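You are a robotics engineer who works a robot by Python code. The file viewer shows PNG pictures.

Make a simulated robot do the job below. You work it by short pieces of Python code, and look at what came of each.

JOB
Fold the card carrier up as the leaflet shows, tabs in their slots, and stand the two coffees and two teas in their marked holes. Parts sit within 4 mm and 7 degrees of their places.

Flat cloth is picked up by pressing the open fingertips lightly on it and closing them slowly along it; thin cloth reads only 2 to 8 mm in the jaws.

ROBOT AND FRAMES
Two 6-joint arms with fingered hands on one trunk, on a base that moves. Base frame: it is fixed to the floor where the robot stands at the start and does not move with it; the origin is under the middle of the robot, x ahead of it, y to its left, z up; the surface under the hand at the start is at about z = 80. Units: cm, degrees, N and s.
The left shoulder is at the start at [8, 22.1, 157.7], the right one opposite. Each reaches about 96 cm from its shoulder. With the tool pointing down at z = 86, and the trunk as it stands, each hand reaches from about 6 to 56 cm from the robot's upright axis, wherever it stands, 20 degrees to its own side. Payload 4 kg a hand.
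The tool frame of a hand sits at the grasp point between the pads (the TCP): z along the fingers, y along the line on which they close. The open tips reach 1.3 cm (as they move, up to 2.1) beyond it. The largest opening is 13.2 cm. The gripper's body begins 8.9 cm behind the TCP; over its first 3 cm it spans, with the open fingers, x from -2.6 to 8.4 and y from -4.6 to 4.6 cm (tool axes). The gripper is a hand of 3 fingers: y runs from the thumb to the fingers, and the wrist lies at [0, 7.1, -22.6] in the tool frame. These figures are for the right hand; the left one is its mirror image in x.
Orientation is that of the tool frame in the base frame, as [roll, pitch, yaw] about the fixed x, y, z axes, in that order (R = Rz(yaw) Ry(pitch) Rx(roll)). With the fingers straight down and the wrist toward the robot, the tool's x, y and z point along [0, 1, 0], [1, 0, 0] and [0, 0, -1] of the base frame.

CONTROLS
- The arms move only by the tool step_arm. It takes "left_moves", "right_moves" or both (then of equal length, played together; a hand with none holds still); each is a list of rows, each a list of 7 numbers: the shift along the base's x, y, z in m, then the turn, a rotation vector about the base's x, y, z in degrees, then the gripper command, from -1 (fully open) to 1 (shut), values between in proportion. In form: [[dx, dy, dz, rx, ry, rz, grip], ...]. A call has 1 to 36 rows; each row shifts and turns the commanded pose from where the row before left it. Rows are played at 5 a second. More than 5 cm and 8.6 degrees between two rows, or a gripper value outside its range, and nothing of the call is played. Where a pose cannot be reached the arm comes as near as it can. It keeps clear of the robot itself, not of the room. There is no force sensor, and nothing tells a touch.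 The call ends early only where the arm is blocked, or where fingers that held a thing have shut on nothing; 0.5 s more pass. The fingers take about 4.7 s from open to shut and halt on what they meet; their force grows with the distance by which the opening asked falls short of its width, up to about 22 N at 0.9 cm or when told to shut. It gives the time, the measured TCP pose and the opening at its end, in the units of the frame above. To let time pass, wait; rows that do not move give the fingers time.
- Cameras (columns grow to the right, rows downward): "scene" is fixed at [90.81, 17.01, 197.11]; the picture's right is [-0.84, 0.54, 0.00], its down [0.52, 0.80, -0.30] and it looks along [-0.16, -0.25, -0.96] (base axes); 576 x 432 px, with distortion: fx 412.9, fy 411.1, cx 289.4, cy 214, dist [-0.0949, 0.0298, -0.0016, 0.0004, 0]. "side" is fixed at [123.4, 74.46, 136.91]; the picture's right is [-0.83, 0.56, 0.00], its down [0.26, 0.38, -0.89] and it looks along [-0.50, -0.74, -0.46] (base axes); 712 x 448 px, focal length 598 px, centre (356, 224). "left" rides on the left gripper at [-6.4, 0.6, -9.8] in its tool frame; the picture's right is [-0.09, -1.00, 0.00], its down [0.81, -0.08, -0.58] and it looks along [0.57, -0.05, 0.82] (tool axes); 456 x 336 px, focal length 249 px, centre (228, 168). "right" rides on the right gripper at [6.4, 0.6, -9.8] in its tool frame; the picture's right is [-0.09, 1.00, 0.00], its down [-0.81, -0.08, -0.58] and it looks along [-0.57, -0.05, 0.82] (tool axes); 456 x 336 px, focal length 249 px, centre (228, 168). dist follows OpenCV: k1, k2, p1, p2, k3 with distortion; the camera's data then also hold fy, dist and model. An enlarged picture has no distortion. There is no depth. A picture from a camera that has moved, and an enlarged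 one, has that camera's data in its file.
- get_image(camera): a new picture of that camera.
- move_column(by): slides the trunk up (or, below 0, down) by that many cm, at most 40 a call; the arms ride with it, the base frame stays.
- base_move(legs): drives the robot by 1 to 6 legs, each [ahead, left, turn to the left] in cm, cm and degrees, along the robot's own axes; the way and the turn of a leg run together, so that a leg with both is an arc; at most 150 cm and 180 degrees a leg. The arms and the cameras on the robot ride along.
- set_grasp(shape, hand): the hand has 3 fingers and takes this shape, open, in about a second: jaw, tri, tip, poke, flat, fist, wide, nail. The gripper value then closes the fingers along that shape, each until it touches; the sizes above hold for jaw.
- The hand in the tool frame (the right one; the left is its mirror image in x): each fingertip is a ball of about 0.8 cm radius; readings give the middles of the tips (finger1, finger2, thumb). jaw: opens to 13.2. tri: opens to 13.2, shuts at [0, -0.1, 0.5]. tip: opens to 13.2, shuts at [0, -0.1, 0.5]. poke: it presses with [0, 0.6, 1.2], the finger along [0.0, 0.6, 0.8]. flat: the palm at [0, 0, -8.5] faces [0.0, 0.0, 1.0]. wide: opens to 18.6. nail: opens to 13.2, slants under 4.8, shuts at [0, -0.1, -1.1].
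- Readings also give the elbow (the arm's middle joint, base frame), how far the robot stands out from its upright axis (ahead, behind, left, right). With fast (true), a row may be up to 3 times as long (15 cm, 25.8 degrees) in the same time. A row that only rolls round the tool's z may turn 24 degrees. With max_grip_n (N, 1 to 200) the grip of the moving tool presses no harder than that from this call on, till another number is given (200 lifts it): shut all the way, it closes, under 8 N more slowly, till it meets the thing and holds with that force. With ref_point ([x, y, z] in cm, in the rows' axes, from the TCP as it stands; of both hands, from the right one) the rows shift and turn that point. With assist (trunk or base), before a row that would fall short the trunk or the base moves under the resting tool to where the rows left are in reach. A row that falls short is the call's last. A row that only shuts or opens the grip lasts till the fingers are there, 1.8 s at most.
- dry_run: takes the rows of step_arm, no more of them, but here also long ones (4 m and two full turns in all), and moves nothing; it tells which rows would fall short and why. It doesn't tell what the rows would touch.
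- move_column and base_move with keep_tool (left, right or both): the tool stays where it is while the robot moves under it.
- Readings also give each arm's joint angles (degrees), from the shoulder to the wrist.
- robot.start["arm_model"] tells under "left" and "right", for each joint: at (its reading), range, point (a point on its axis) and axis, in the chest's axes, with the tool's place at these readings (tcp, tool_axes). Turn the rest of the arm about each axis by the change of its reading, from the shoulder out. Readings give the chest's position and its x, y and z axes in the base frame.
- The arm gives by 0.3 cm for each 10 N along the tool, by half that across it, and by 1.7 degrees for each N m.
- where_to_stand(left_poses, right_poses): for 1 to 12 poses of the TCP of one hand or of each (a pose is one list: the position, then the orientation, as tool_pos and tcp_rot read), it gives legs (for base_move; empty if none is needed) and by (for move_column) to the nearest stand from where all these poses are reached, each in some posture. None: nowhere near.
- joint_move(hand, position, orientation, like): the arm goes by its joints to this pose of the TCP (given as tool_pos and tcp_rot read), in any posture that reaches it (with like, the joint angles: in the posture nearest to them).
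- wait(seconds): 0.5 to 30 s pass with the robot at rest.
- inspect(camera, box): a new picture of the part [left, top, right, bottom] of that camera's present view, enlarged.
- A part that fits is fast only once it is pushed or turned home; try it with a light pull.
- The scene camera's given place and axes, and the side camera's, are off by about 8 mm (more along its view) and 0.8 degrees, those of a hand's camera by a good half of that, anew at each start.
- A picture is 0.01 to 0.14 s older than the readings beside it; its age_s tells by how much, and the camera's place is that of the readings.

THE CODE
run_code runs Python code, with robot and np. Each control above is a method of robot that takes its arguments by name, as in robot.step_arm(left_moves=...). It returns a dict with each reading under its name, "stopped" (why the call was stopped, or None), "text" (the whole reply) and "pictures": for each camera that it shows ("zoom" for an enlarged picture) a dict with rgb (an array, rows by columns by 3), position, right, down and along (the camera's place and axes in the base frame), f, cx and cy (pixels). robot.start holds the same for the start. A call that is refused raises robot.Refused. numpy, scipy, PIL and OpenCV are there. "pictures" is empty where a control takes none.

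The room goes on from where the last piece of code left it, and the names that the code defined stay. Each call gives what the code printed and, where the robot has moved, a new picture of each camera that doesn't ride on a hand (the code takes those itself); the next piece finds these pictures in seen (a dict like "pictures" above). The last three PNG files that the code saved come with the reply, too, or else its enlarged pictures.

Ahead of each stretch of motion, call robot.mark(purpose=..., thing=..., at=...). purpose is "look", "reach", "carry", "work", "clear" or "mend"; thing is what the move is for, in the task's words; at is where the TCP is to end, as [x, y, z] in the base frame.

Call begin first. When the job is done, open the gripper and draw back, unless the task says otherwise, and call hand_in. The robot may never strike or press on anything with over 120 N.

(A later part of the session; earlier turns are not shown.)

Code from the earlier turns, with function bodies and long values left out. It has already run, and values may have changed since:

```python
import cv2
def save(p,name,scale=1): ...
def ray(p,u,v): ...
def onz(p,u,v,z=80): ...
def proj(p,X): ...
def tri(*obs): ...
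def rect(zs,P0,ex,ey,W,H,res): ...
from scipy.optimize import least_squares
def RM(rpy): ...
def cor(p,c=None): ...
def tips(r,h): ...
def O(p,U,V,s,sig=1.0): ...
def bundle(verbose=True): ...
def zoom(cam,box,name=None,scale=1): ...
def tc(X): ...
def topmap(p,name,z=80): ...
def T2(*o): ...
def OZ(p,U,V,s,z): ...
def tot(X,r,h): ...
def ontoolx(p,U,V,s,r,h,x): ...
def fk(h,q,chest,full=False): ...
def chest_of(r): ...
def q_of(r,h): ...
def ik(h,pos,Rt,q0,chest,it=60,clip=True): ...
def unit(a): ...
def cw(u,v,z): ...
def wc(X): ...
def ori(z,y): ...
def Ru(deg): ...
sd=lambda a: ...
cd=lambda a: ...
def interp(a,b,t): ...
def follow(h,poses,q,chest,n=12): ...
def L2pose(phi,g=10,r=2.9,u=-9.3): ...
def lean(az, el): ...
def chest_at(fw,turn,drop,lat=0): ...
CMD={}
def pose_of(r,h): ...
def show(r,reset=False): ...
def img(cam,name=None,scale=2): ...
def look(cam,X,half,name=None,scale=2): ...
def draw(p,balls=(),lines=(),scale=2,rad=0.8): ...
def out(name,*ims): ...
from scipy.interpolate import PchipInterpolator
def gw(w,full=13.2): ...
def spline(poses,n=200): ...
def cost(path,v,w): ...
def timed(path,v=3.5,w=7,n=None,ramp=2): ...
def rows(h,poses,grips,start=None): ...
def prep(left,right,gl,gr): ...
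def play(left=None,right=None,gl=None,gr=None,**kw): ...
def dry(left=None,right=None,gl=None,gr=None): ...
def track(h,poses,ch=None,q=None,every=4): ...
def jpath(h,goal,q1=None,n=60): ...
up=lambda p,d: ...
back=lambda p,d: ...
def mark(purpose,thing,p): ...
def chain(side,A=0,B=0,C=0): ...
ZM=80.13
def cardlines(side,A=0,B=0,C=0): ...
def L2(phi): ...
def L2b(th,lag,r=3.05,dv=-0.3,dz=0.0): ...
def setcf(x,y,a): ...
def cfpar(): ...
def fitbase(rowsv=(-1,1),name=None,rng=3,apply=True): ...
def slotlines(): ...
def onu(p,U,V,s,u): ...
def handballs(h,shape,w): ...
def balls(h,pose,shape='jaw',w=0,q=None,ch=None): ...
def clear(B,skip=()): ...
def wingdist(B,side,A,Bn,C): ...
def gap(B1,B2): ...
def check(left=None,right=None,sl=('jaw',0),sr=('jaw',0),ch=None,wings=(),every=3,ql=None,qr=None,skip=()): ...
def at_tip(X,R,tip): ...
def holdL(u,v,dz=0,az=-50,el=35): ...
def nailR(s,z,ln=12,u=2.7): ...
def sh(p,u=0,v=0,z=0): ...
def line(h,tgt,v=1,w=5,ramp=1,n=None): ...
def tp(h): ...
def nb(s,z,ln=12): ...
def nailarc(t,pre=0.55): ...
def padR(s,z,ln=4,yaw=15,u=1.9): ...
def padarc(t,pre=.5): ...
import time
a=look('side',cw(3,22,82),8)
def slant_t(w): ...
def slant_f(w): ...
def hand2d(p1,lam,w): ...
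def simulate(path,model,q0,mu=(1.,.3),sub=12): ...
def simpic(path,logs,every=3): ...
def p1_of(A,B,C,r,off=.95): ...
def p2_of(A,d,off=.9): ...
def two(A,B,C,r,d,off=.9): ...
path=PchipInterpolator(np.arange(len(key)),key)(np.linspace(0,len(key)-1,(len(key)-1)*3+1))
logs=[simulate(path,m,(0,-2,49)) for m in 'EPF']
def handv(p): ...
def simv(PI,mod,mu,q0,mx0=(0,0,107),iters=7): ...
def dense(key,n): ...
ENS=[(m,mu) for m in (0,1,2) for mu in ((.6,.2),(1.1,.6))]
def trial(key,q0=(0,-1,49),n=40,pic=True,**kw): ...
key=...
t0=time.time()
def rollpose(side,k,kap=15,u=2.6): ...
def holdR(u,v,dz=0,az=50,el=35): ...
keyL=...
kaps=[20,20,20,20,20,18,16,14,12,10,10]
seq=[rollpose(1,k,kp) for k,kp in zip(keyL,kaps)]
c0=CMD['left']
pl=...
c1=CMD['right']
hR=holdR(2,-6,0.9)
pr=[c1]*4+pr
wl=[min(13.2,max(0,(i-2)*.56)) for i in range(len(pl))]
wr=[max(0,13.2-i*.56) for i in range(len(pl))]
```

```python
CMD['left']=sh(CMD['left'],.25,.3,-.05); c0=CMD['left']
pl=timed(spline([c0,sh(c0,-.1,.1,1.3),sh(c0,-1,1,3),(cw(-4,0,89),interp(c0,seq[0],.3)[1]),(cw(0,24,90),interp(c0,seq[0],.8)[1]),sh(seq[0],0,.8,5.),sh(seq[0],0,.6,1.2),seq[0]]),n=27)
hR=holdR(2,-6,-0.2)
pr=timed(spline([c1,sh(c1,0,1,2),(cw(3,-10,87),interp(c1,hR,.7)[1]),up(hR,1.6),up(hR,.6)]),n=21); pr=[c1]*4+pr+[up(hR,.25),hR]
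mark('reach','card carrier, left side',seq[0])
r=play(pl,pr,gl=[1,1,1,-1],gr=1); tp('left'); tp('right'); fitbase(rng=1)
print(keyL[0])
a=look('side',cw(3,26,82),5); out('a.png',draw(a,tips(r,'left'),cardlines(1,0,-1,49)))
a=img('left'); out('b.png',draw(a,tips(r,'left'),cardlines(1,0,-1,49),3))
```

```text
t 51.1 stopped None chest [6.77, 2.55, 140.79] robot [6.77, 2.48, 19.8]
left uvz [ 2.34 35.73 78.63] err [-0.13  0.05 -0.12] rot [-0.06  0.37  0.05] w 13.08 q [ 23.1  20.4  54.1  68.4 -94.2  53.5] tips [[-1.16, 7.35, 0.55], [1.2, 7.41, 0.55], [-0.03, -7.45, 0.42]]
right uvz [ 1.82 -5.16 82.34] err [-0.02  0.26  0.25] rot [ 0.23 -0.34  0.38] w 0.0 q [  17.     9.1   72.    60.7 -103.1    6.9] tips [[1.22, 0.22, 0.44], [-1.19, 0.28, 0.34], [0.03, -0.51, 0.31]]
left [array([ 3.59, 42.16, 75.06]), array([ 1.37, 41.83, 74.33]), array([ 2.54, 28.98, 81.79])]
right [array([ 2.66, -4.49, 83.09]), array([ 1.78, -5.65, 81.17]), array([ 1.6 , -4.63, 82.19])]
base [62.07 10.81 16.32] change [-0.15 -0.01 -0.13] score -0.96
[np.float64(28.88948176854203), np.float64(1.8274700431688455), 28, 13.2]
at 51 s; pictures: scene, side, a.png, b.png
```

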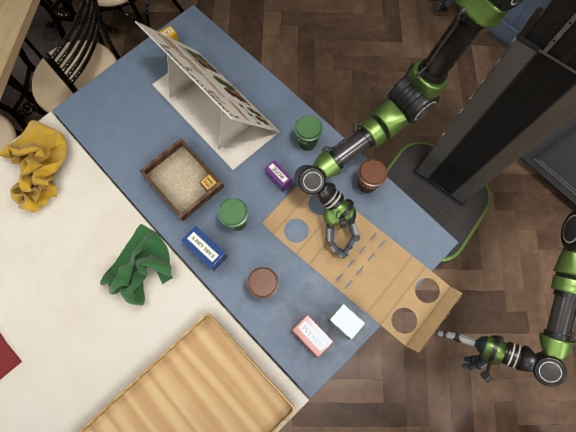

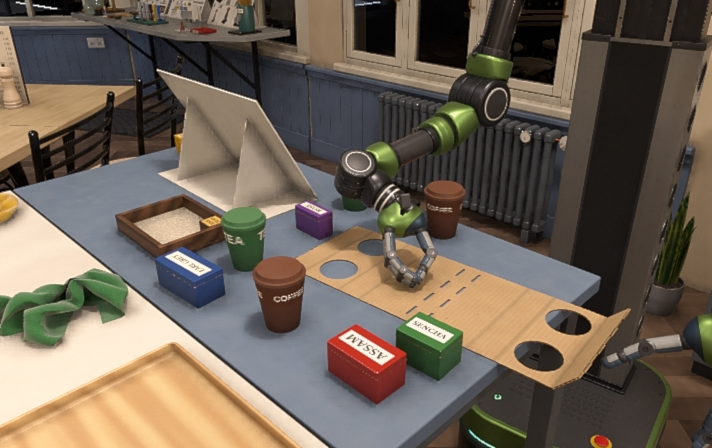

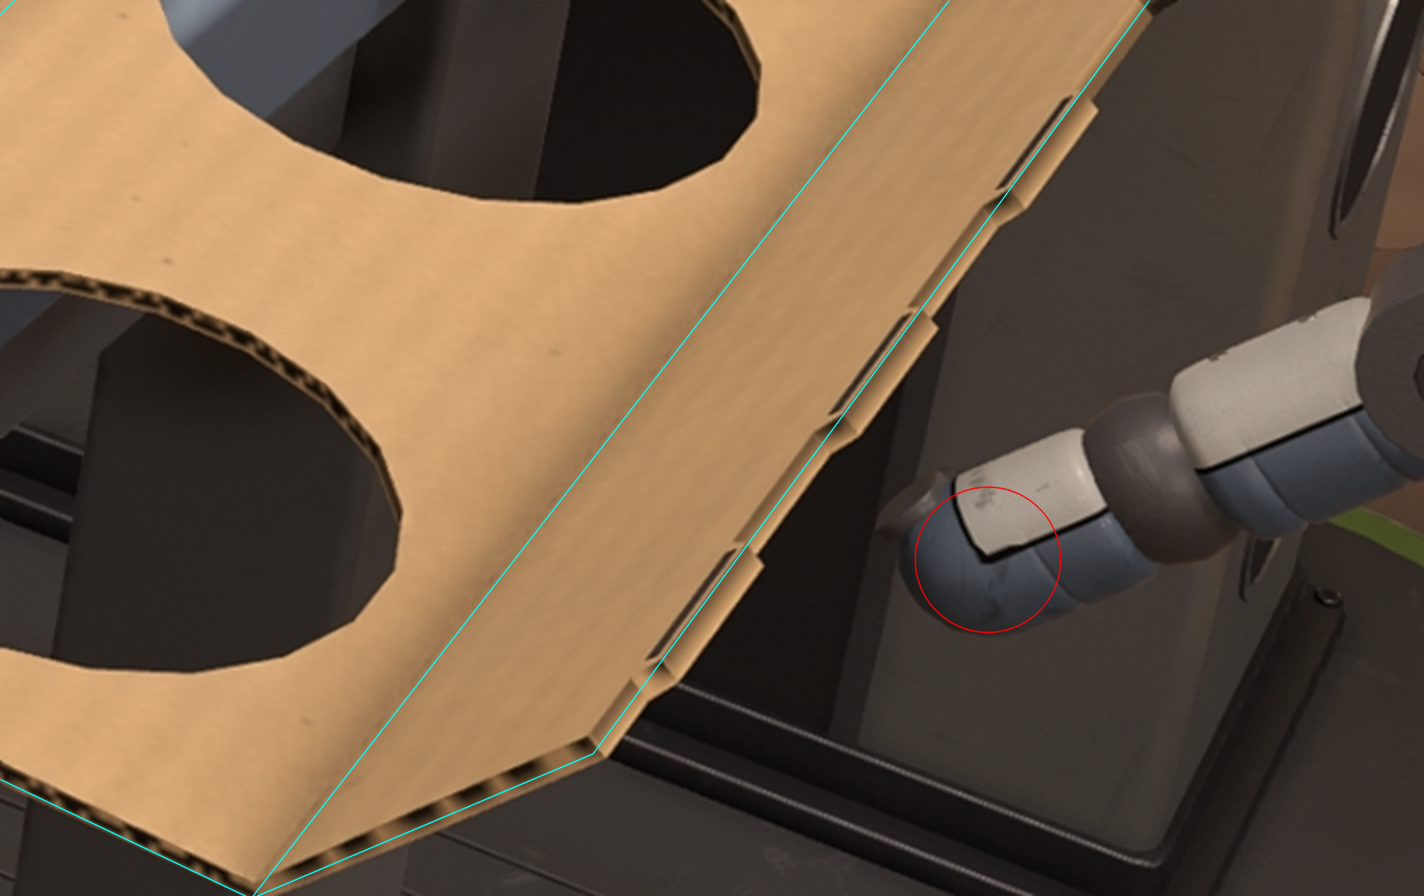

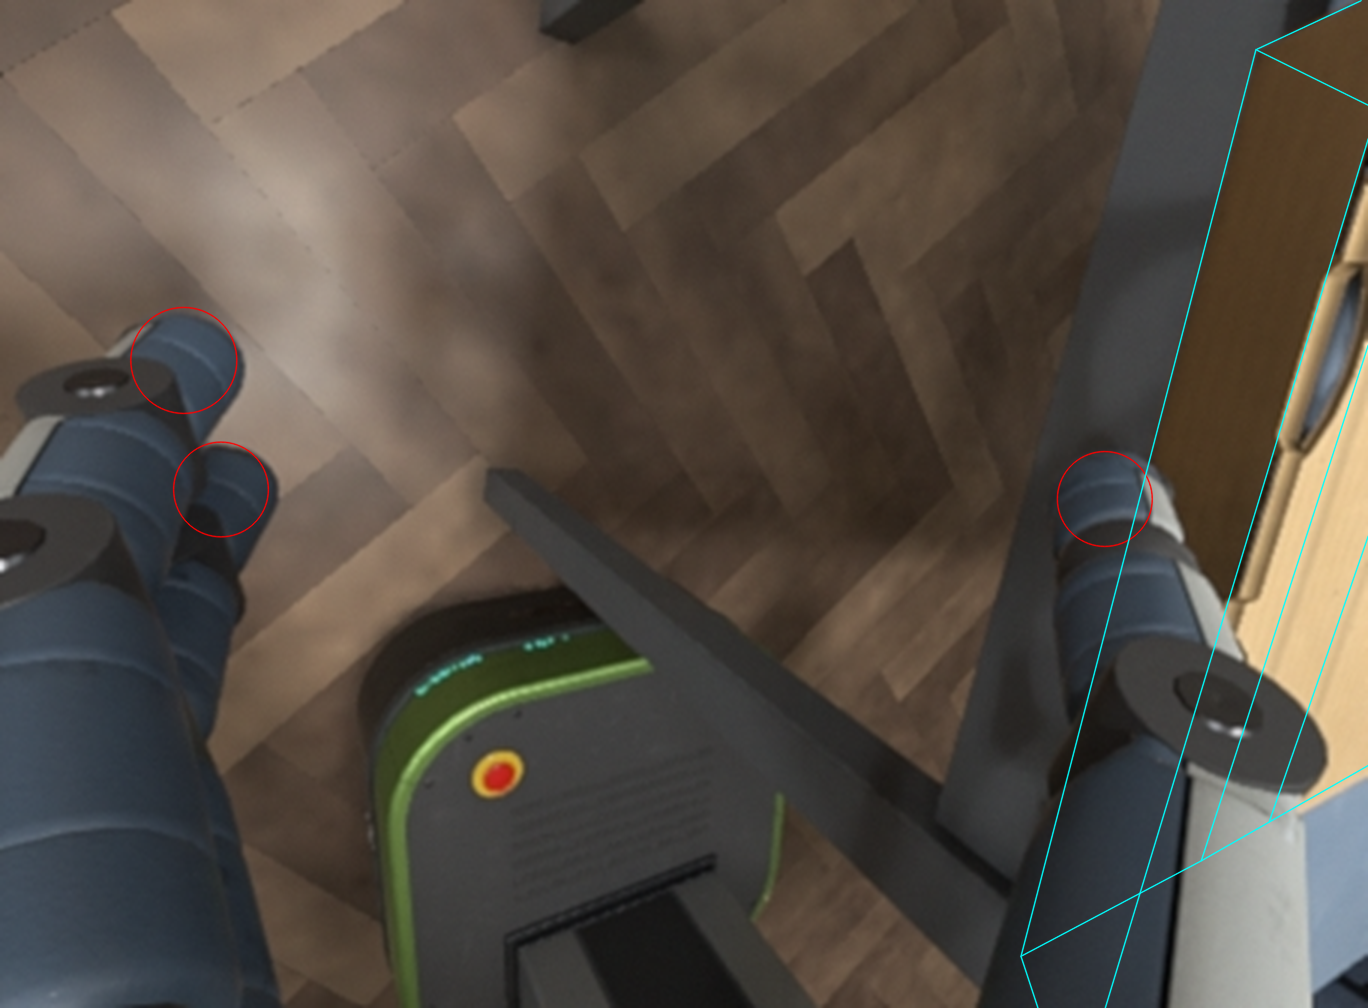

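```python
def rollpath(side,key,kaps,a,b,u=2.6,v=1.2,w=4,ramp=2,n=None):
    K=np.c_[np.array(key,float),kaps]; f=PchipInterpolator(np.arange(len(K)),K); ts=np.linspace(a,b,200)
    ps=[rollpose(side,k[:4],k[4],u) for k in f(ts)]; c=cost(ps,v,w); ww=f(ts)[:,3]
    c=np.r_[0,np.cumsum(np.maximum(np.diff(c),np.abs(np.diff(ww))/.45))]
    n=n or int(np.ceil(c[-1]+ramp)); sp=np.minimum(1,np.minimum(np.arange(1,n+1),np.arange(n,0,-1))/(ramp+1)); t=np.interp(np.cumsum(sp)/sp.sum()*c[-1],c,ts)
    return [rollpose(side,k[:4],k[4],u) for k in f(t)],[gw(k[3]) for k in f(t)]
pl,gl=rollpath(1,keyL,kaps,0,4.5)
mark('work','card carrier, left side',rollpose(1,keyL[-1],10))
r=play(pl,gl=gl); tp('left'); fitbase(rng=1,apply=False)
a=look('side',cw(3,16,87),10); out('a.png',draw(a,tips(r,'left'),cardlines(1,31,37,60)))
b=img('left'); out('b.png',draw(b,tips(r,'left'),cardlines(1,31,37,60),3))
```

```text
t 55.0 stopped None chest [6.89, 2.51, 140.73] robot [6.77, 2.47, 19.8]
left uvz [ 2.44 22.18 88.64] err [-0.03 -0.03 -0.09] rot [ 0.05  0.26 -0.11] w 13.09 q [ 12.1  12.1  74.4  86.3 -90.7  73. ] tips [[-1.16, 7.35, 0.55], [1.24, 7.49, 0.42], [-0.03, -7.45, 0.42]]
right uvz [ 2.   -5.36 82.36] err [0.   0.08 0.27] rot [ 0.16 -0.43  0.32] w 0.0 q [  17.     9.1   72.1   60.6 -103.2    6.9] tips [[1.14, 0.25, 0.52], [-1.22, 0.24, 0.51], [0.03, -0.51, 0.31]]
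left [array([ 3.71, 27.3 , 83.37]), array([ 1.4 , 26.94, 82.8 ]), array([ 2.62, 16.61, 93.61])]
base [62.07 10.79 16.36] change [-0.   -0.02  0.03] score -0.96
at 55 s; pictures: scene, side, a.png, b.png
```

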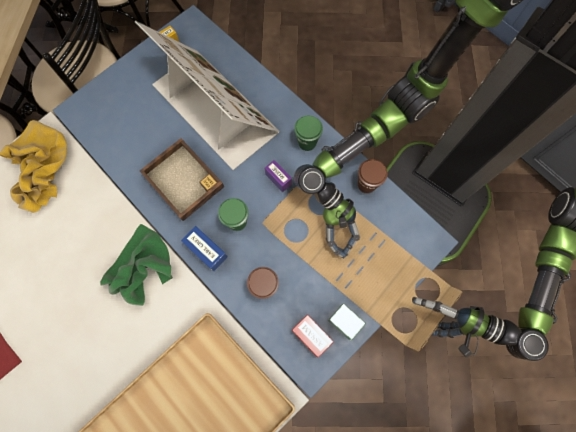

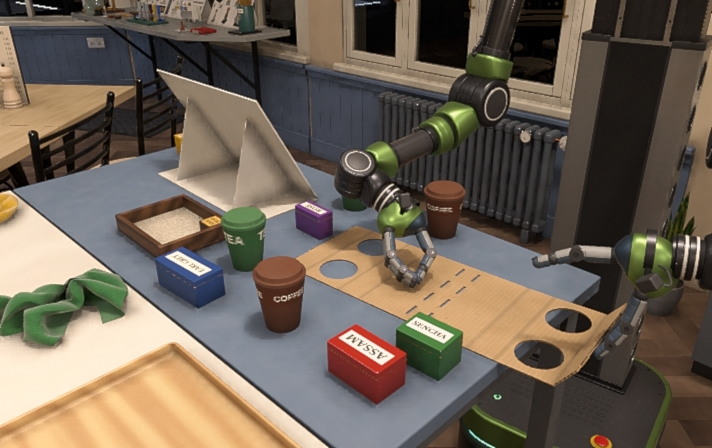

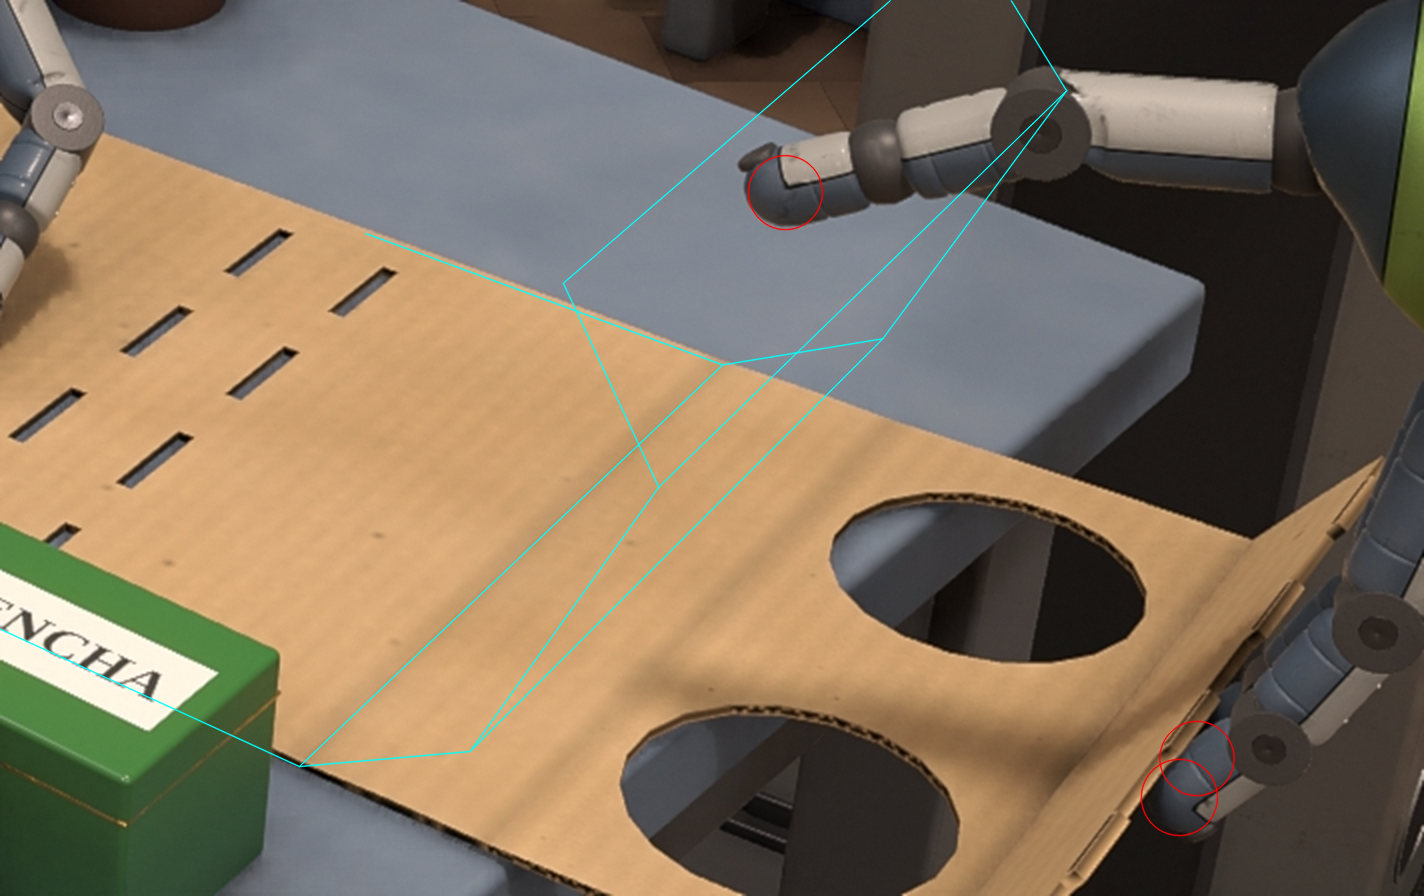

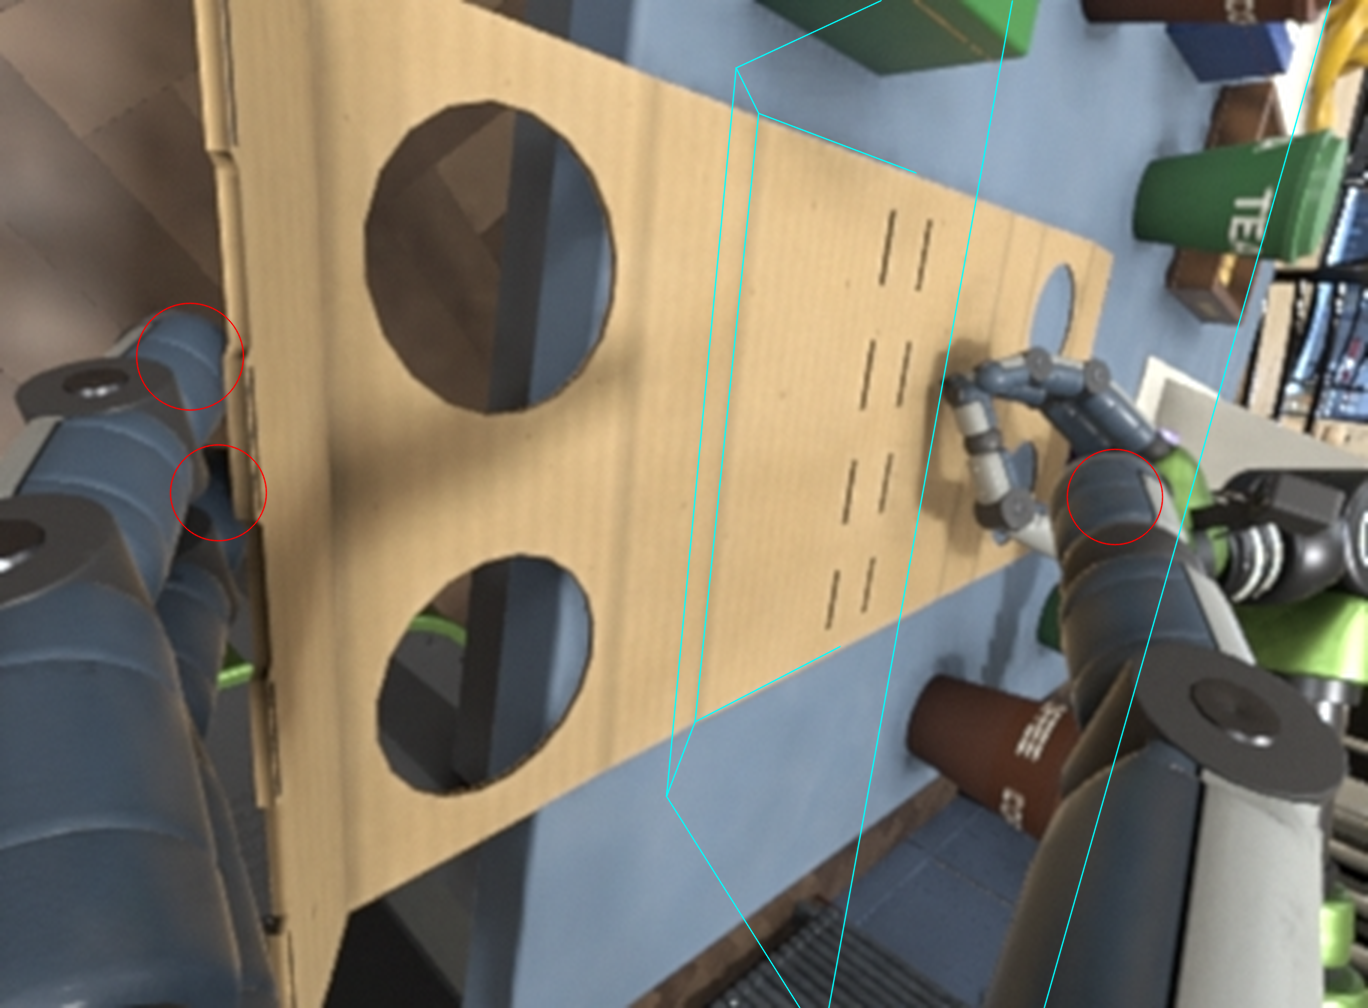

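```python
a=look('side',cw(6,21,81),6.5); out('a.png',draw(a,tips(r,'left'),cardlines(1,0,-1,49)))
b=look('scene',cw(3,22,81),11); out('b.png',draw(b,tips(r,'left'),cardlines(1,0,-1,49)))
c=look('side',cw(3,-25,81),6); out('c.png',draw(c,(),cardlines(-1,0,0,0)))
```

```text
at 55 s; pictures: a.png, b.png, c.png
```

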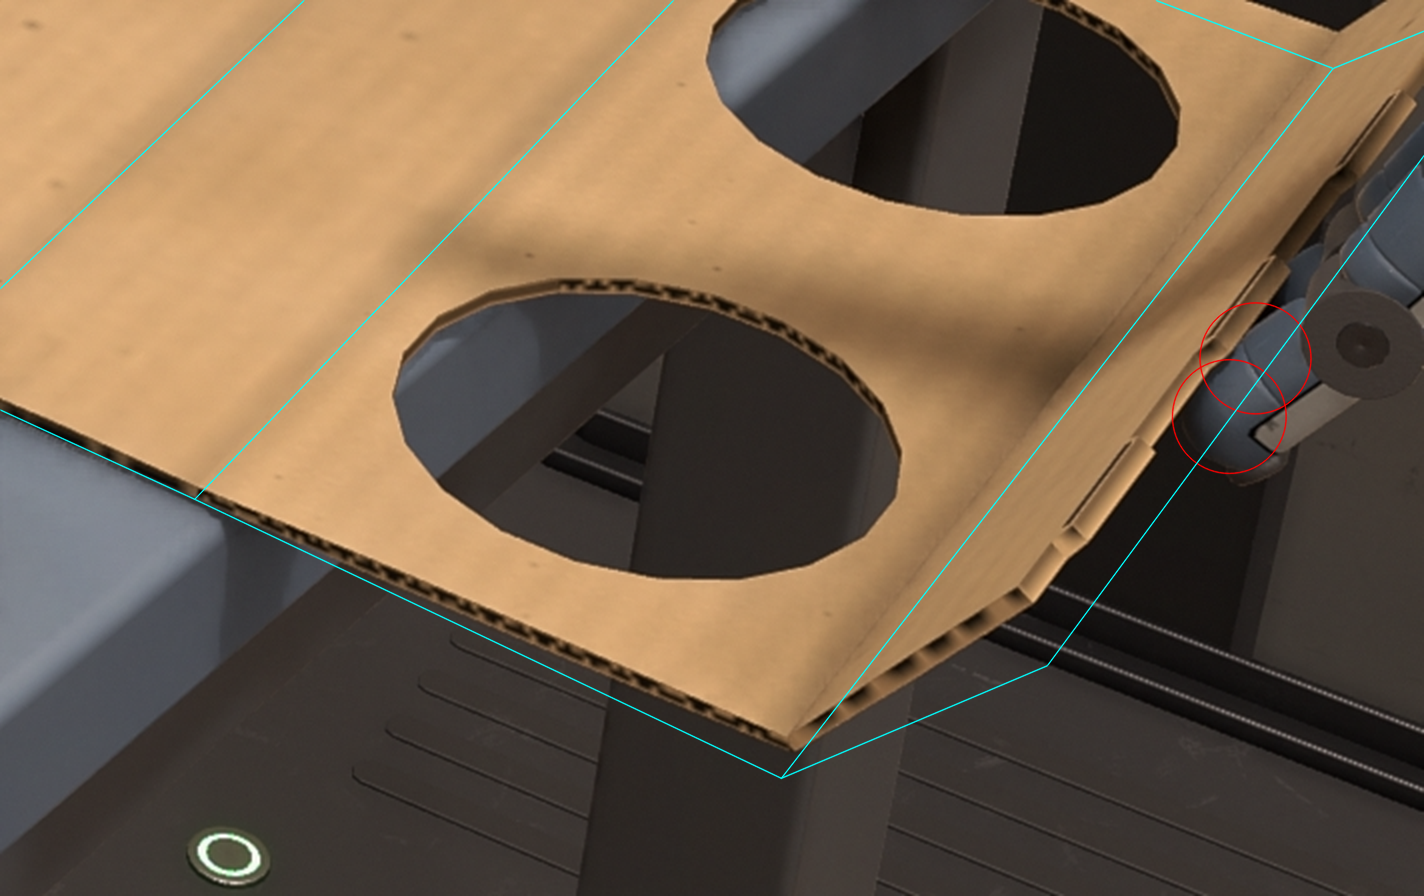

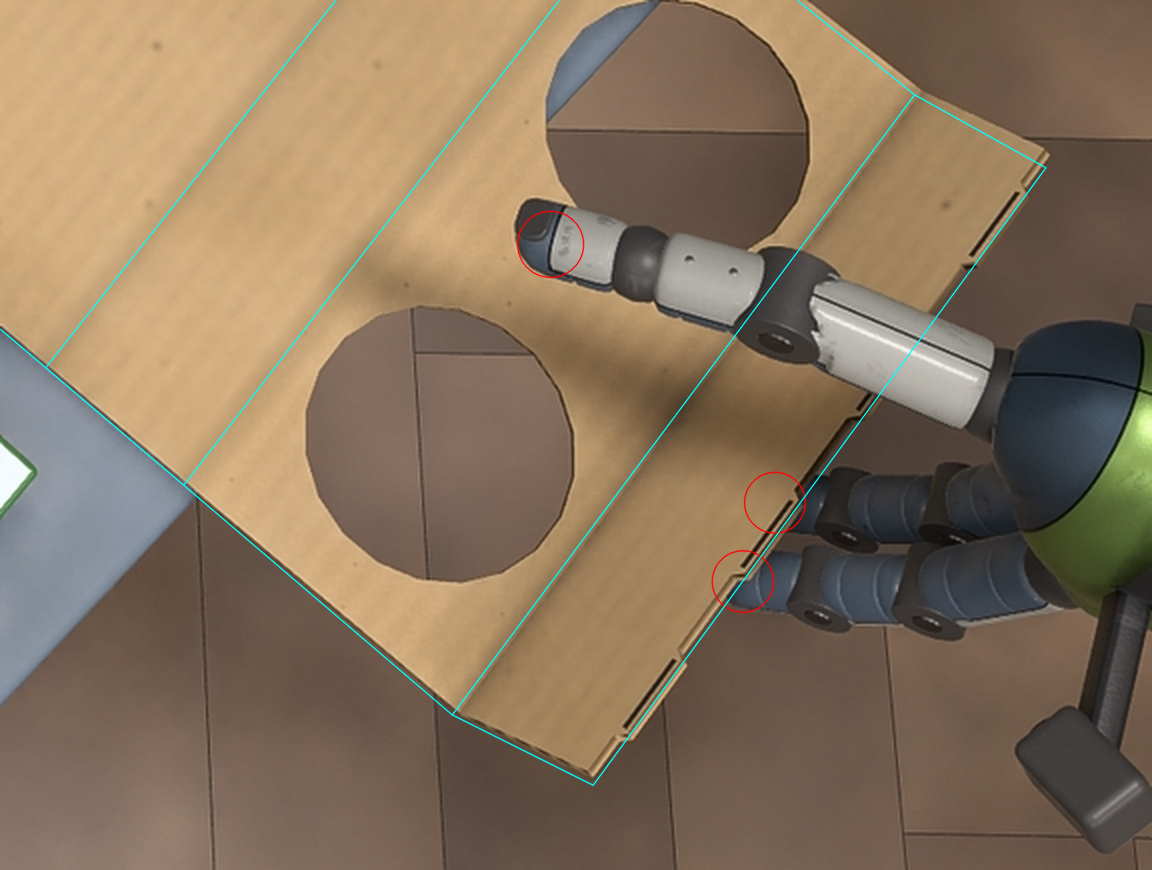

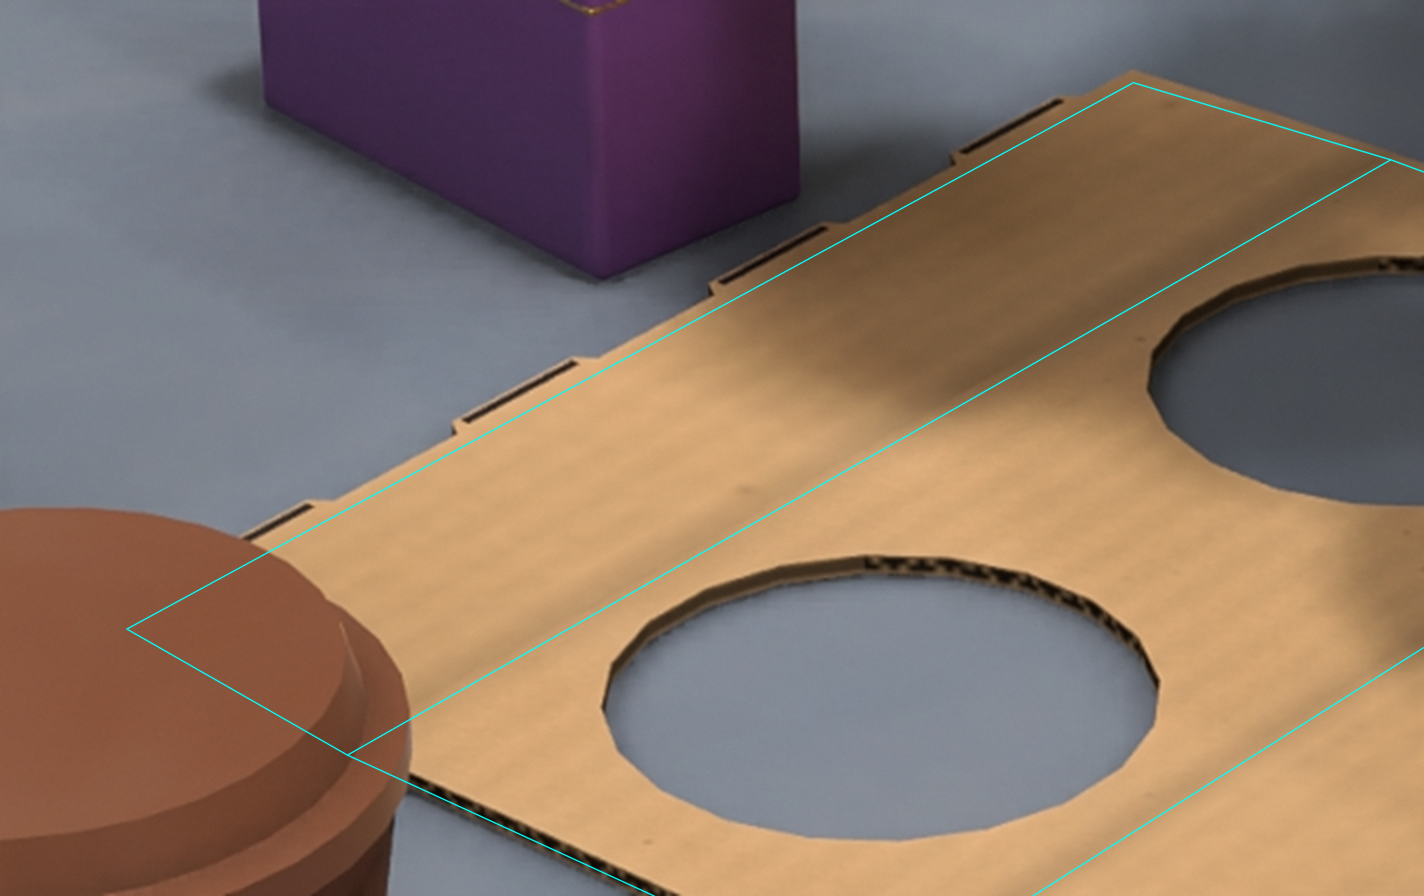

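```python
def angles(p,side,Bp,Cp,Dp,s=2,end=1):
    X=[np.array([0,side*10.6,ZM])]+[onu(p,*q,s,end*u) for q,u in ((Bp,10.8),(Cp,10.8),(Dp,10.35))]
    d=np.diff([[side*x[1],x[2]] for x in X],axis=0); an=np.degrees(np.unwrap(np.arctan2(d[:,1],d[:,0])))
    print([x[1:] for x in X[1:]],'len',np.linalg.norm(d,axis=1),'abs',an,'rel',np.diff(np.r_[0,an]))
angles(a,1,(200,492),(791,742),(1026,594))
print(wc(T2((a,1026,594,2),(b,594,778,2))[0]),wc(T2((a,791,742,2),(b,455,713,2))[0]))
```

```text
[array([15.38, 80.28]), array([24.35, 80.63]), array([26.87, 84.28])] len [4.78 8.98 4.44] abs [ 1.85  2.19 55.34] rel [ 1.85  0.33 53.15]
[10.38 26.93 84.34] [10.76 24.27 80.55]
at 55 s; pictures: none, as the robot has not moved
```

```python
ENS=[(0,(1.,.02)),(0,(1.,.1)),(0,(.5,.1)),(0,(.3,.15)),(0,(1,1))]
_=trial(keyL[:7],pic=False)
print('frictionless r along path, by offsets')
for d in (.3,.6):
    k2=np.array(keyL[:7],float); k2[1:,1]+=d; _=trial(k2,pic=False)
print('no nail')
handv0=handv
def handv(p):
    C_,R_,k_,a_=handv0(p); R_=R_.copy(); C_[:,1]=C_[:,0]; C_[:,2]=C_[:,0]; return C_,R_,k_,a_
_=trial(keyL[:7],pic=False)
handv=handv0
```

```text
0 [28.9  1.8 28.  13.2]   0  -1  48 r4.5 f0/0 |   0  -1  48 r4.5 f0/0 |   0  -1  48 r4.5 f0/0 |   0  -1  48 r4.5 f0/0 |   0  -1  48 r4.5 f0/0
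1 [28.3  2.4 28.  13.2]   0  -2  48 r4.5 f0/0 |   0  -2  48 r4.5 f0/0 |   0  -2  48 r4.5 f0/0 |   0  -2  48 r4.5 f0/0 |   0  -2  48 r4.5 f0/0
2 [26.9  6.  30.  13.2]   7   5  51 r4.0 f0/0 |   7   5  51 r4.0 f0/0 |   7   5  51 r4.0 f0/0 |   7   5  51 r4.0 f0/0 |   6   5  53 r4.0 f0/0
3 [24.   9.9 35.  13.2]  17  14  56 r3.9 f1/0 |  17  14  56 r3.9 f1/0 |  17  14  56 r3.9 f1/0 |  17  14  56 r3.9 f1/0 |  16  14  57 r4.0 f1/0
4 [19.2 13.  42.  13.2]  27  27  62 r3.4 f2/0 |  28  27  61 r3.2 f1/0 |  28  27  61 r3.2 f1/0 |  28  27  61 r3.2 f1/0 |  28  27  61 r3.3 f1/0
5 [14.2 13.9 47.  13.2]  35  43  67 r2.9 f3/0 |  36  43  66 r2.8 f2/0 |  36  43  66 r2.8 f2/0 |  36  43  66 r2.7 f2/0 |  36  43  66 r2.8 f2/0
6 [ 9.6 13.3 50.  13.2]  43  59  68 r2.6 f3/0 |  43  59  67 r2.4 f3/0 |  43  59  67 r2.4 f3/0 |  43  59  66 r2.4 f3/0 |  43  59  67 r2.5 f3/0
frictionless r along path, by offsets
0 [28.9  1.8 28.  13.2]   0  -1  48 r4.5 f0/0 |   0  -1  48 r4.5 f0/0 |   0  -1  48 r4.5 f0/0 |   0  -1  48 r4.5 f0/0 |   0  -1  48 r4.5 f0/0
1 [28.3  2.7 28.  13.2]   0  -1  49 r4.6 f0/0 |   0  -1  49 r4.6 f0/0 |   0  -1  49 r4.6 f0/0 |   0  -1  49 r4.6 f0/0 |   0  -1  49 r4.7 f0/0
2 [26.9  6.3 30.  13.2]   7   5  52 r4.2 f0/0 |   7   5  51 r4.1 f0/0 |   7   5  51 r4.1 f0/0 |   7   5  51 r4.1 f0/0 |   7   5  52 r4.2 f0/0
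3 [24.  10.2 35.  13.2]  17  14  56 r4.2 f1/0 |  17  14  55 r4.2 f1/0 |  17  14  55 r4.2 f1/0 |  17  14  55 r4.1 f1/0 |  17  14  56 r4.2 f1/0
4 [19.2 13.3 42.  13.2]  26  26  63 r3.9 f1/0 |  28  26  62 r4.4 f1/0 |  27  26  62 r3.7 f1/0 |  28  26  61 r4.3 f1/0 |  29  25  59 r4.1 f1/0
5 [14.2 14.2 47.  13.2]  35  41  67 r3.5 f2/0 |  36  40  66 r3.3 f2/0 |  36  40  66 r3.3 f2/0 |  37  40  66 r3.2 f2/0 |  37  40  64 r3.0 f2/0
6 [ 9.6 13.6 50.  13.2]  43  55  70 r3.1 f3/0 |  44  55  69 r2.9 f3/0 |  44  55  69 r2.9 f3/0 |  45  55  68 r2.8 f3/0 |  45  55  67 r2.7 f3/0
0 [28.9  1.8 28.  13.2]   0  -1  48 r4.5 f0/0 |   0  -1  48 r4.5 f0/0 |   0  -1  48 r4.5 f0/0 |   0  -1  48 r4.5 f0/0 |   0  -1  48 r4.5 f0/0
1 [28.3  3.  28.  13.2]   0   0  49 r4.3 f0/0 |   0   0  49 r4.3 f0/0 |   0   0  49 r4.3 f0/0 |   0   0  49 r4.3 f0/0 |   0   0  50 r4.4 f0/0
2 [26.9  6.6 30.  13.2]   7   5  52 r4.3 f0/0 |   8   5  52 r4.3 f0/0 |   8   5  52 r4.3 f0/0 |   8   5  52 r4.3 f0/0 |   7   5  52 r4.4 f0/0
3 [24.  10.5 35.  13.2]  17  14  56 r4.5 f1/0 |  17  14  56 r4.5 f1/0 |  17  14  56 r4.5 f1/0 |  17  14  55 r4.4 f1/0 |  18  14  54 r4.3 f1/0
4 [19.2 13.6 42.  13.2]  26  26  63 r4.3 f1/0 |  27  25  62 r4.2 f1/0 |  27  26  62 r4.2 f1/0 |  27  25  62 r4.2 f1/0 |  30  24  57 r4.3 f1/0
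5 [14.2 14.5 47.  13.2]  35  39  67 r3.9 f2/0 |  36  39  66 r3.8 f2/0 |  36  39  67 r3.8 f2/0 |  36  39  66 r3.8 f2/0 |  39  38  62 r3.2 f2/0
6 [ 9.6 13.9 50.  13.2]  44  52  70 r3.6 f2/0 |  44  52  69 r3.4 f2/0 |  44  52  69 r3.4 f2/0 |  44  52  69 r3.4 f2/0 |  47  52  66 r2.8 f2/0
no nail
0 [28.9  1.8 28.  13.2]   0  -1  48 r4.7 f0/0 |   0  -1  48 r4.7 f0/0 |   0  -1  48 r4.7 f0/0 |   0  -1  48 r4.7 f0/0 |   0  -1  48 r4.7 f0/0
1 [28.3  2.4 28.  13.2]   0  -2  48 r4.7 f0/0 |   0  -2  48 r4.7 f0/0 |   0  -2  48 r4.7 f0/0 |   0  -2  48 r4.7 f0/0 |   0  -2  48 r4.7 f0/0
2 [26.9  6.  30.  13.2]   6   4  51 r4.5 f0/0 |   6   4  51 r4.5 f0/0 |   7   4  51 r4.5 f0/0 |   7   4  51 r4.5 f0/0 |   6   4  51 r4.5 f0/0
3 [24.   9.9 35.  13.2]  16  13  56 r4.1 f1/0 |  16  13  56 r4.1 f1/0 |  16  13  56 r4.1 f1/0 |  16  13  56 r4.1 f1/0 |  16  13  56 r4.1 f1/0
4 [19.2 13.  42.  13.2]  26  28  64 r3.6 f2/0 |  26  28  64 r3.6 f2/0 |  26  27  63 r3.5 f2/0 |  26  27  63 r3.5 f2/0 |  26  28  64 r3.6 f2/0
5 [14.2 13.9 47.  13.2]  34  43  68 r3.1 f3/0 |  34  43  68 r3.1 f3/0 |  34  43  68 r3.1 f3/0 |  34  43  68 r3.1 f3/0 |  34  43  68 r3.1 f3/0
6 [ 9.6 13.3 50.  13.2]  42  59  69 r2.8 f3/0 |  42  59  69 r2.8 f3/0 |  42  59  69 r2.7 f3/0 |  42  59  69 r2.8 f3/0 |  42  59  69 r2.8 f3/0
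at 55 s; pictures: none, as the robot has not moved
```

```python
def handv(p):
    C_,R_,k_,a_=handv0(p); lam=p[:,2]; f=lam+slant_f(p[:,3]); ax=np.c_[-sd(f),-cd(f)]; bk=np.c_[cd(f),-sd(f)]
    return np.concatenate([C_,(C_[:,6]+.6*ax+.68*bk)[:,None]],1),np.r_[R_,.1],np.r_[k_,1],np.c_[a_,a_[:,6]]
def simv(PI,par,mu,q0,mx0=(0,0,107),iters=7,lock=None):
    N,S,_=PI.shape; q=np.tile(np.array(q0,float),(N,1)) if np.ndim(q0)==1 else np.array(q0,float); Ls=np.array([4.7,9,4.67]); K=150.
    te,hd,pk=par[:,0:1],par[:,1:2],par[:,2:3]; mx=np.maximum(np.array(mx0,float)+np.zeros((N,3)),te)
    Q=np.zeros((N,S,3)); RT=np.zeros((N,S,5)); ii=np.arange(N)[:,None]
    def geom(q):
        an=np.radians(np.cumsum(q,1)); T=np.stack([np.cos(an),np.sin(an)],2); J=np.concatenate([np.zeros((N,1,2)),np.cumsum(T*Ls[:,None],1)],1)+[10.6,0]; return J,T,an
    def mom(q,s):
        m=np.maximum(mx,q); r0=49*(m-te)/(107-te); k=58*(1+hd*(m-107)/107+pk*np.exp(-((m-te)/25)**2))/(m-r0)
        L=np.zeros(3) if lock is None else 300*(np.arange(3)<lock[s])
        return k*(q-r0)+L*q,np.where(q>mx,np.minimum(k,1),k)+L
    dq=0
    for s in range(S):
        Cn,Rr,kind,ang=handv(PI[:,s]); MU=mu[:,kind]; jj=np.arange(len(Rr))[None]
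        if s==0: prev=(Cn,ang,*geom(q)); ft=np.zeros((N,len(Rr)))
        ql=q.copy(); q=q+dq*.7
        for it in range(iters+1):
            J,T,an=geom(q); d=Cn[:,:,None]-J[:,None,:3]; t=np.clip((d*T[:,None]).sum(3),0,Ls); e=d-t[...,None]*T[:,None]; ds=np.sqrt((e*e).sum(3)); k=ds.argmin(2)
            dk=ds[ii,jj,k]; tk=t[ii,jj,k]; n=-e[ii,jj,k]/dk[...,None]; pen=Rr+.13-dk; fn=K*np.maximum(pen,0); tg=np.stack([-n[...,1],n[...,0]],2); X=J[ii,k]+tk[...,None]*T[ii,k]
            Xp=prev[2][ii,k]+tk[...,None]*prev[3][ii,k]
            tr=ft+K*.5*(((Cn-prev[0]-(X-Xp))*tg).sum(2)+Rr*(ang-prev[1])+.13*(an-prev[4])[ii,k]); f2=np.clip(tr,-MU*fn,MU*fn)
            rel=(X-.13*n)[:,:,None]-J[:,None,:3]; act=k[...,None]>=np.arange(3)
            Jn=(rel[...,0]*n[...,1:2]-rel[...,1]*n[...,0:1])*act; Jt=(rel[...,0]*tg[...,1:2]-rel[...,1]*tg[...,0:1])*act
            pf=np.array([0,-.4,0])-J[:,1:,1]; Jf=(J[:,1:,None,0]-J[:,None,:3,0])*(np.arange(3)[:,None]>=np.arange(3)); ff=K*np.maximum(pf,0)-np.array([.11,.11,.055])*.7
            M,kt=mom(q,s)
            if it==iters: break
            res=(Jn*fn[...,None]+Jt*f2[...,None]).sum(1)+(Jf*ff[...,None]).sum(1)-M-.5*(q-ql)
            kn=K*(pen>0); ktg=K*.5*(pen>0)*np.minimum(1,(MU*fn+1e-9)/(np.abs(tr)+1e-9))
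            H=np.radians(np.einsum('nmi,nm,nmj->nij',Jn,kn,Jn)+np.einsum('nmi,nm,nmj->nij',Jt,ktg,Jt)+np.einsum('nmi,nm,nmj->nij',Jt,kn*MU*np.sign(tr)*(np.abs(tr)>MU*fn),Jn)*.9+np.einsum('nmi,nm,nmj->nij',Jf,K*(pf>0),Jf))+(kt+.5)[:,:,None]*np.eye(3)
            st_=np.linalg.solve(H,res[...,None])[...,0]; q=q+st_*np.minimum(1,(.7 if it<4 else .25)/(np.abs(st_).max(1,keepdims=True)+1e-9))
        ft=f2; mx=np.maximum(mx,q); prev=(Cn,ang,J,T,an); dq=q-ql; Q[:,s]=q
        j=np.where(fn[:,:6].sum(1)>0,pen[:,:3].argmax(1),6); i1=np.arange(N)
        RT[:,s]=np.c_[((Cn[i1,j]-J[:,2])*T[:,2]).sum(1),pen[i1,j],fn[:,:6].sum(1)*.4,fn[:,6:].sum(1)*.4,f2[i1,j]/(fn[i1,j]+1e-6)]
    simv.mx=mx
    return Q,RT
def trial(key,q0=(0,-.5,49),n=40,pic=True,**kw):
    PI=dense(key,n); Q,RT=simv(np.tile(PI,(len(ENS),1,1)),np.array([e[0] for e in ENS],float),np.array([e[1] for e in ENS],float),q0,**kw)
    for i in range(0,len(PI),n): print('%2d %5.1f %5.1f'%(i//n,*PI[i,:2]),' | '.join('%3d %3d %3d r%.1f f%.0f/%.0f'%(*Q[e,i],RT[e,i,0],RT[e,i,2],RT[e,i,3]) for e in range(len(ENS))))
    if pic: out('b.png',simpic(PI[::n],[[(x,) for x in Q[e,::n]] for e in range(len(ENS))],1))
    return Q,RT
ENS=[((te,0,0),(.9,mn)) for te in (8,15,30) for mn in (.15,.4)]
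_=trial(keyL[:5],pic=False); print(simv.mx.round(0))
def byf(s,h,lam,w=13.2): return [s-(w+1.7)*cd(lam),h+(w+1.7)*sd(lam),lam,w]
ENS=[((8,0,0),(.8,.2)),((15,0,0),(.8,.2)),((15,0,.25),(.8,.2)),((15,.4,0),(.6,.2)),((30,0,0),(.8,.2)),((58,0,0),(.8,.2))]
keyF=[byf(27.5,2.5,44),byf(26,3.1,42),byf(24.6,3.6,38),byf(23.6,5.5,33),byf(21.5,8,26),byf(18.5,9.9,18),byf(15,10.6,10),byf(13,10.3,6)]
_=trial(keyF)
```

```text
0  28.9   1.8   0   0  48 r7.8 f0/0 |   0   0  48 r7.8 f0/0 |   0   0  48 r7.8 f0/0 |   0   0  48 r7.8 f0/0 |   0   0  48 r7.9 f0/0 |   0   0  48 r7.9 f0/0
 1  28.3   2.4   0   0  48 r7.8 f0/0 |   0   0  48 r7.8 f0/0 |   0   0  48 r7.8 f0/0 |   0   0  48 r7.8 f0/0 |   0   0  48 r8.0 f0/0 |   0   0  48 r8.0 f0/0
 2  26.9   6.0   2   1  60 r4.6 f0/0 |   5   4  60 r4.6 f1/0 |   5   4  57 r4.3 f1/0 |   6   4  55 r4.2 f1/0 |   6   5  53 r4.1 f0/0 |   6   5  52 r4.0 f0/0
 3  24.0   9.9   0   0  48 r8.8 f0/0 |   0   0  48 r8.8 f0/0 |   0   0  48 r8.8 f0/0 |   0   0  48 r8.8 f0/0 |  16  13  61 r4.3 f1/0 |  17  13  58 r4.1 f1/0
 4  19.2  13.0   0   0  48 r6.1 f0/0 |   0   0  48 r6.1 f0/0 |   0   0  48 r6.1 f0/0 |   0   0  48 r6.1 f0/0 |  25  24  71 r4.1 f2/0 |  28  24  66 r3.6 f2/0
[[  8.   8. 107.]
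 [  8.   8. 107.]
 [ 15.  15. 107.]
 [ 15.  15. 107.]
 [ 30.  30. 107.]
 [ 30.  30. 107.]]
 0  16.8  12.9   0   0  51 r3.9 f0/0 |   0   0  51 r3.9 f0/0 |   0   0  51 r3.9 f0/0 |   0   0  51 r3.9 f0/0 |   0   0  51 r3.9 f0/0 |   0   0  51 r3.9 f0/0
 1  14.9  13.1   0   0  74 r3.3 f0/3 |   0   1  73 r3.2 f0/3 |   0   0  74 r3.2 f0/3 |   2   3  60 r2.4 f0/2 |   0   2  71 r3.0 f0/3 |   0   4  67 r2.8 f0/3
 2  12.9  12.8   0   2  97 r3.1 f0/6 |   0   3  96 r3.0 f0/6 |   0   2  97 r3.0 f0/6 |   0   8  91 r2.0 f0/8 |   0   4  95 r2.8 f0/7 |   0   6  94 r2.5 f0/7
 3  11.1  13.6   5   6 101 r3.1 f0/7 |   3   9 100 r2.9 f0/7 |   4   8 101 r3.0 f0/7 |   0  20  92 r2.0 f0/9 |   0  16  96 r2.8 f0/7 |   0  19  94 r2.5 f0/7
 4   8.1  14.5   3  30  98 r3.0 f0/7 |   5  26 100 r2.9 f0/7 |   9  20 105 r2.9 f0/8 |   0  41  86 r1.9 f0/8 |   5  27 100 r2.7 f0/8 |   0  38  90 r2.4 f0/7
 5   4.3  14.5   1  54  90 r2.9 f0/6 |   1  53  90 r2.8 f0/6 |   1  53  90 r2.8 f0/6 |   0  62  77 r1.9 f0/6 |   2  54  89 r2.6 f0/6 |   1  57  86 r2.4 f0/6
 6   0.3  13.2   0  76  83 r2.8 f0/5 |   0  76  83 r2.7 f0/5 |   0  76  83 r2.8 f0/5 |   0  83  70 r1.8 f0/5 |   1  77  82 r2.5 f0/5 |   1  79  79 r2.3 f0/5
 7  -1.8  11.9   0  88  83 r2.7 f0/5 |   0  88  82 r2.6 f0/5 |   0  88  82 r2.7 f0/5 |   0  94  70 r1.8 f0/5 |   0  90  80 r2.5 f0/5 |   0  91  77 r2.2 f0/5
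at 55 s; pictures: b.png
```

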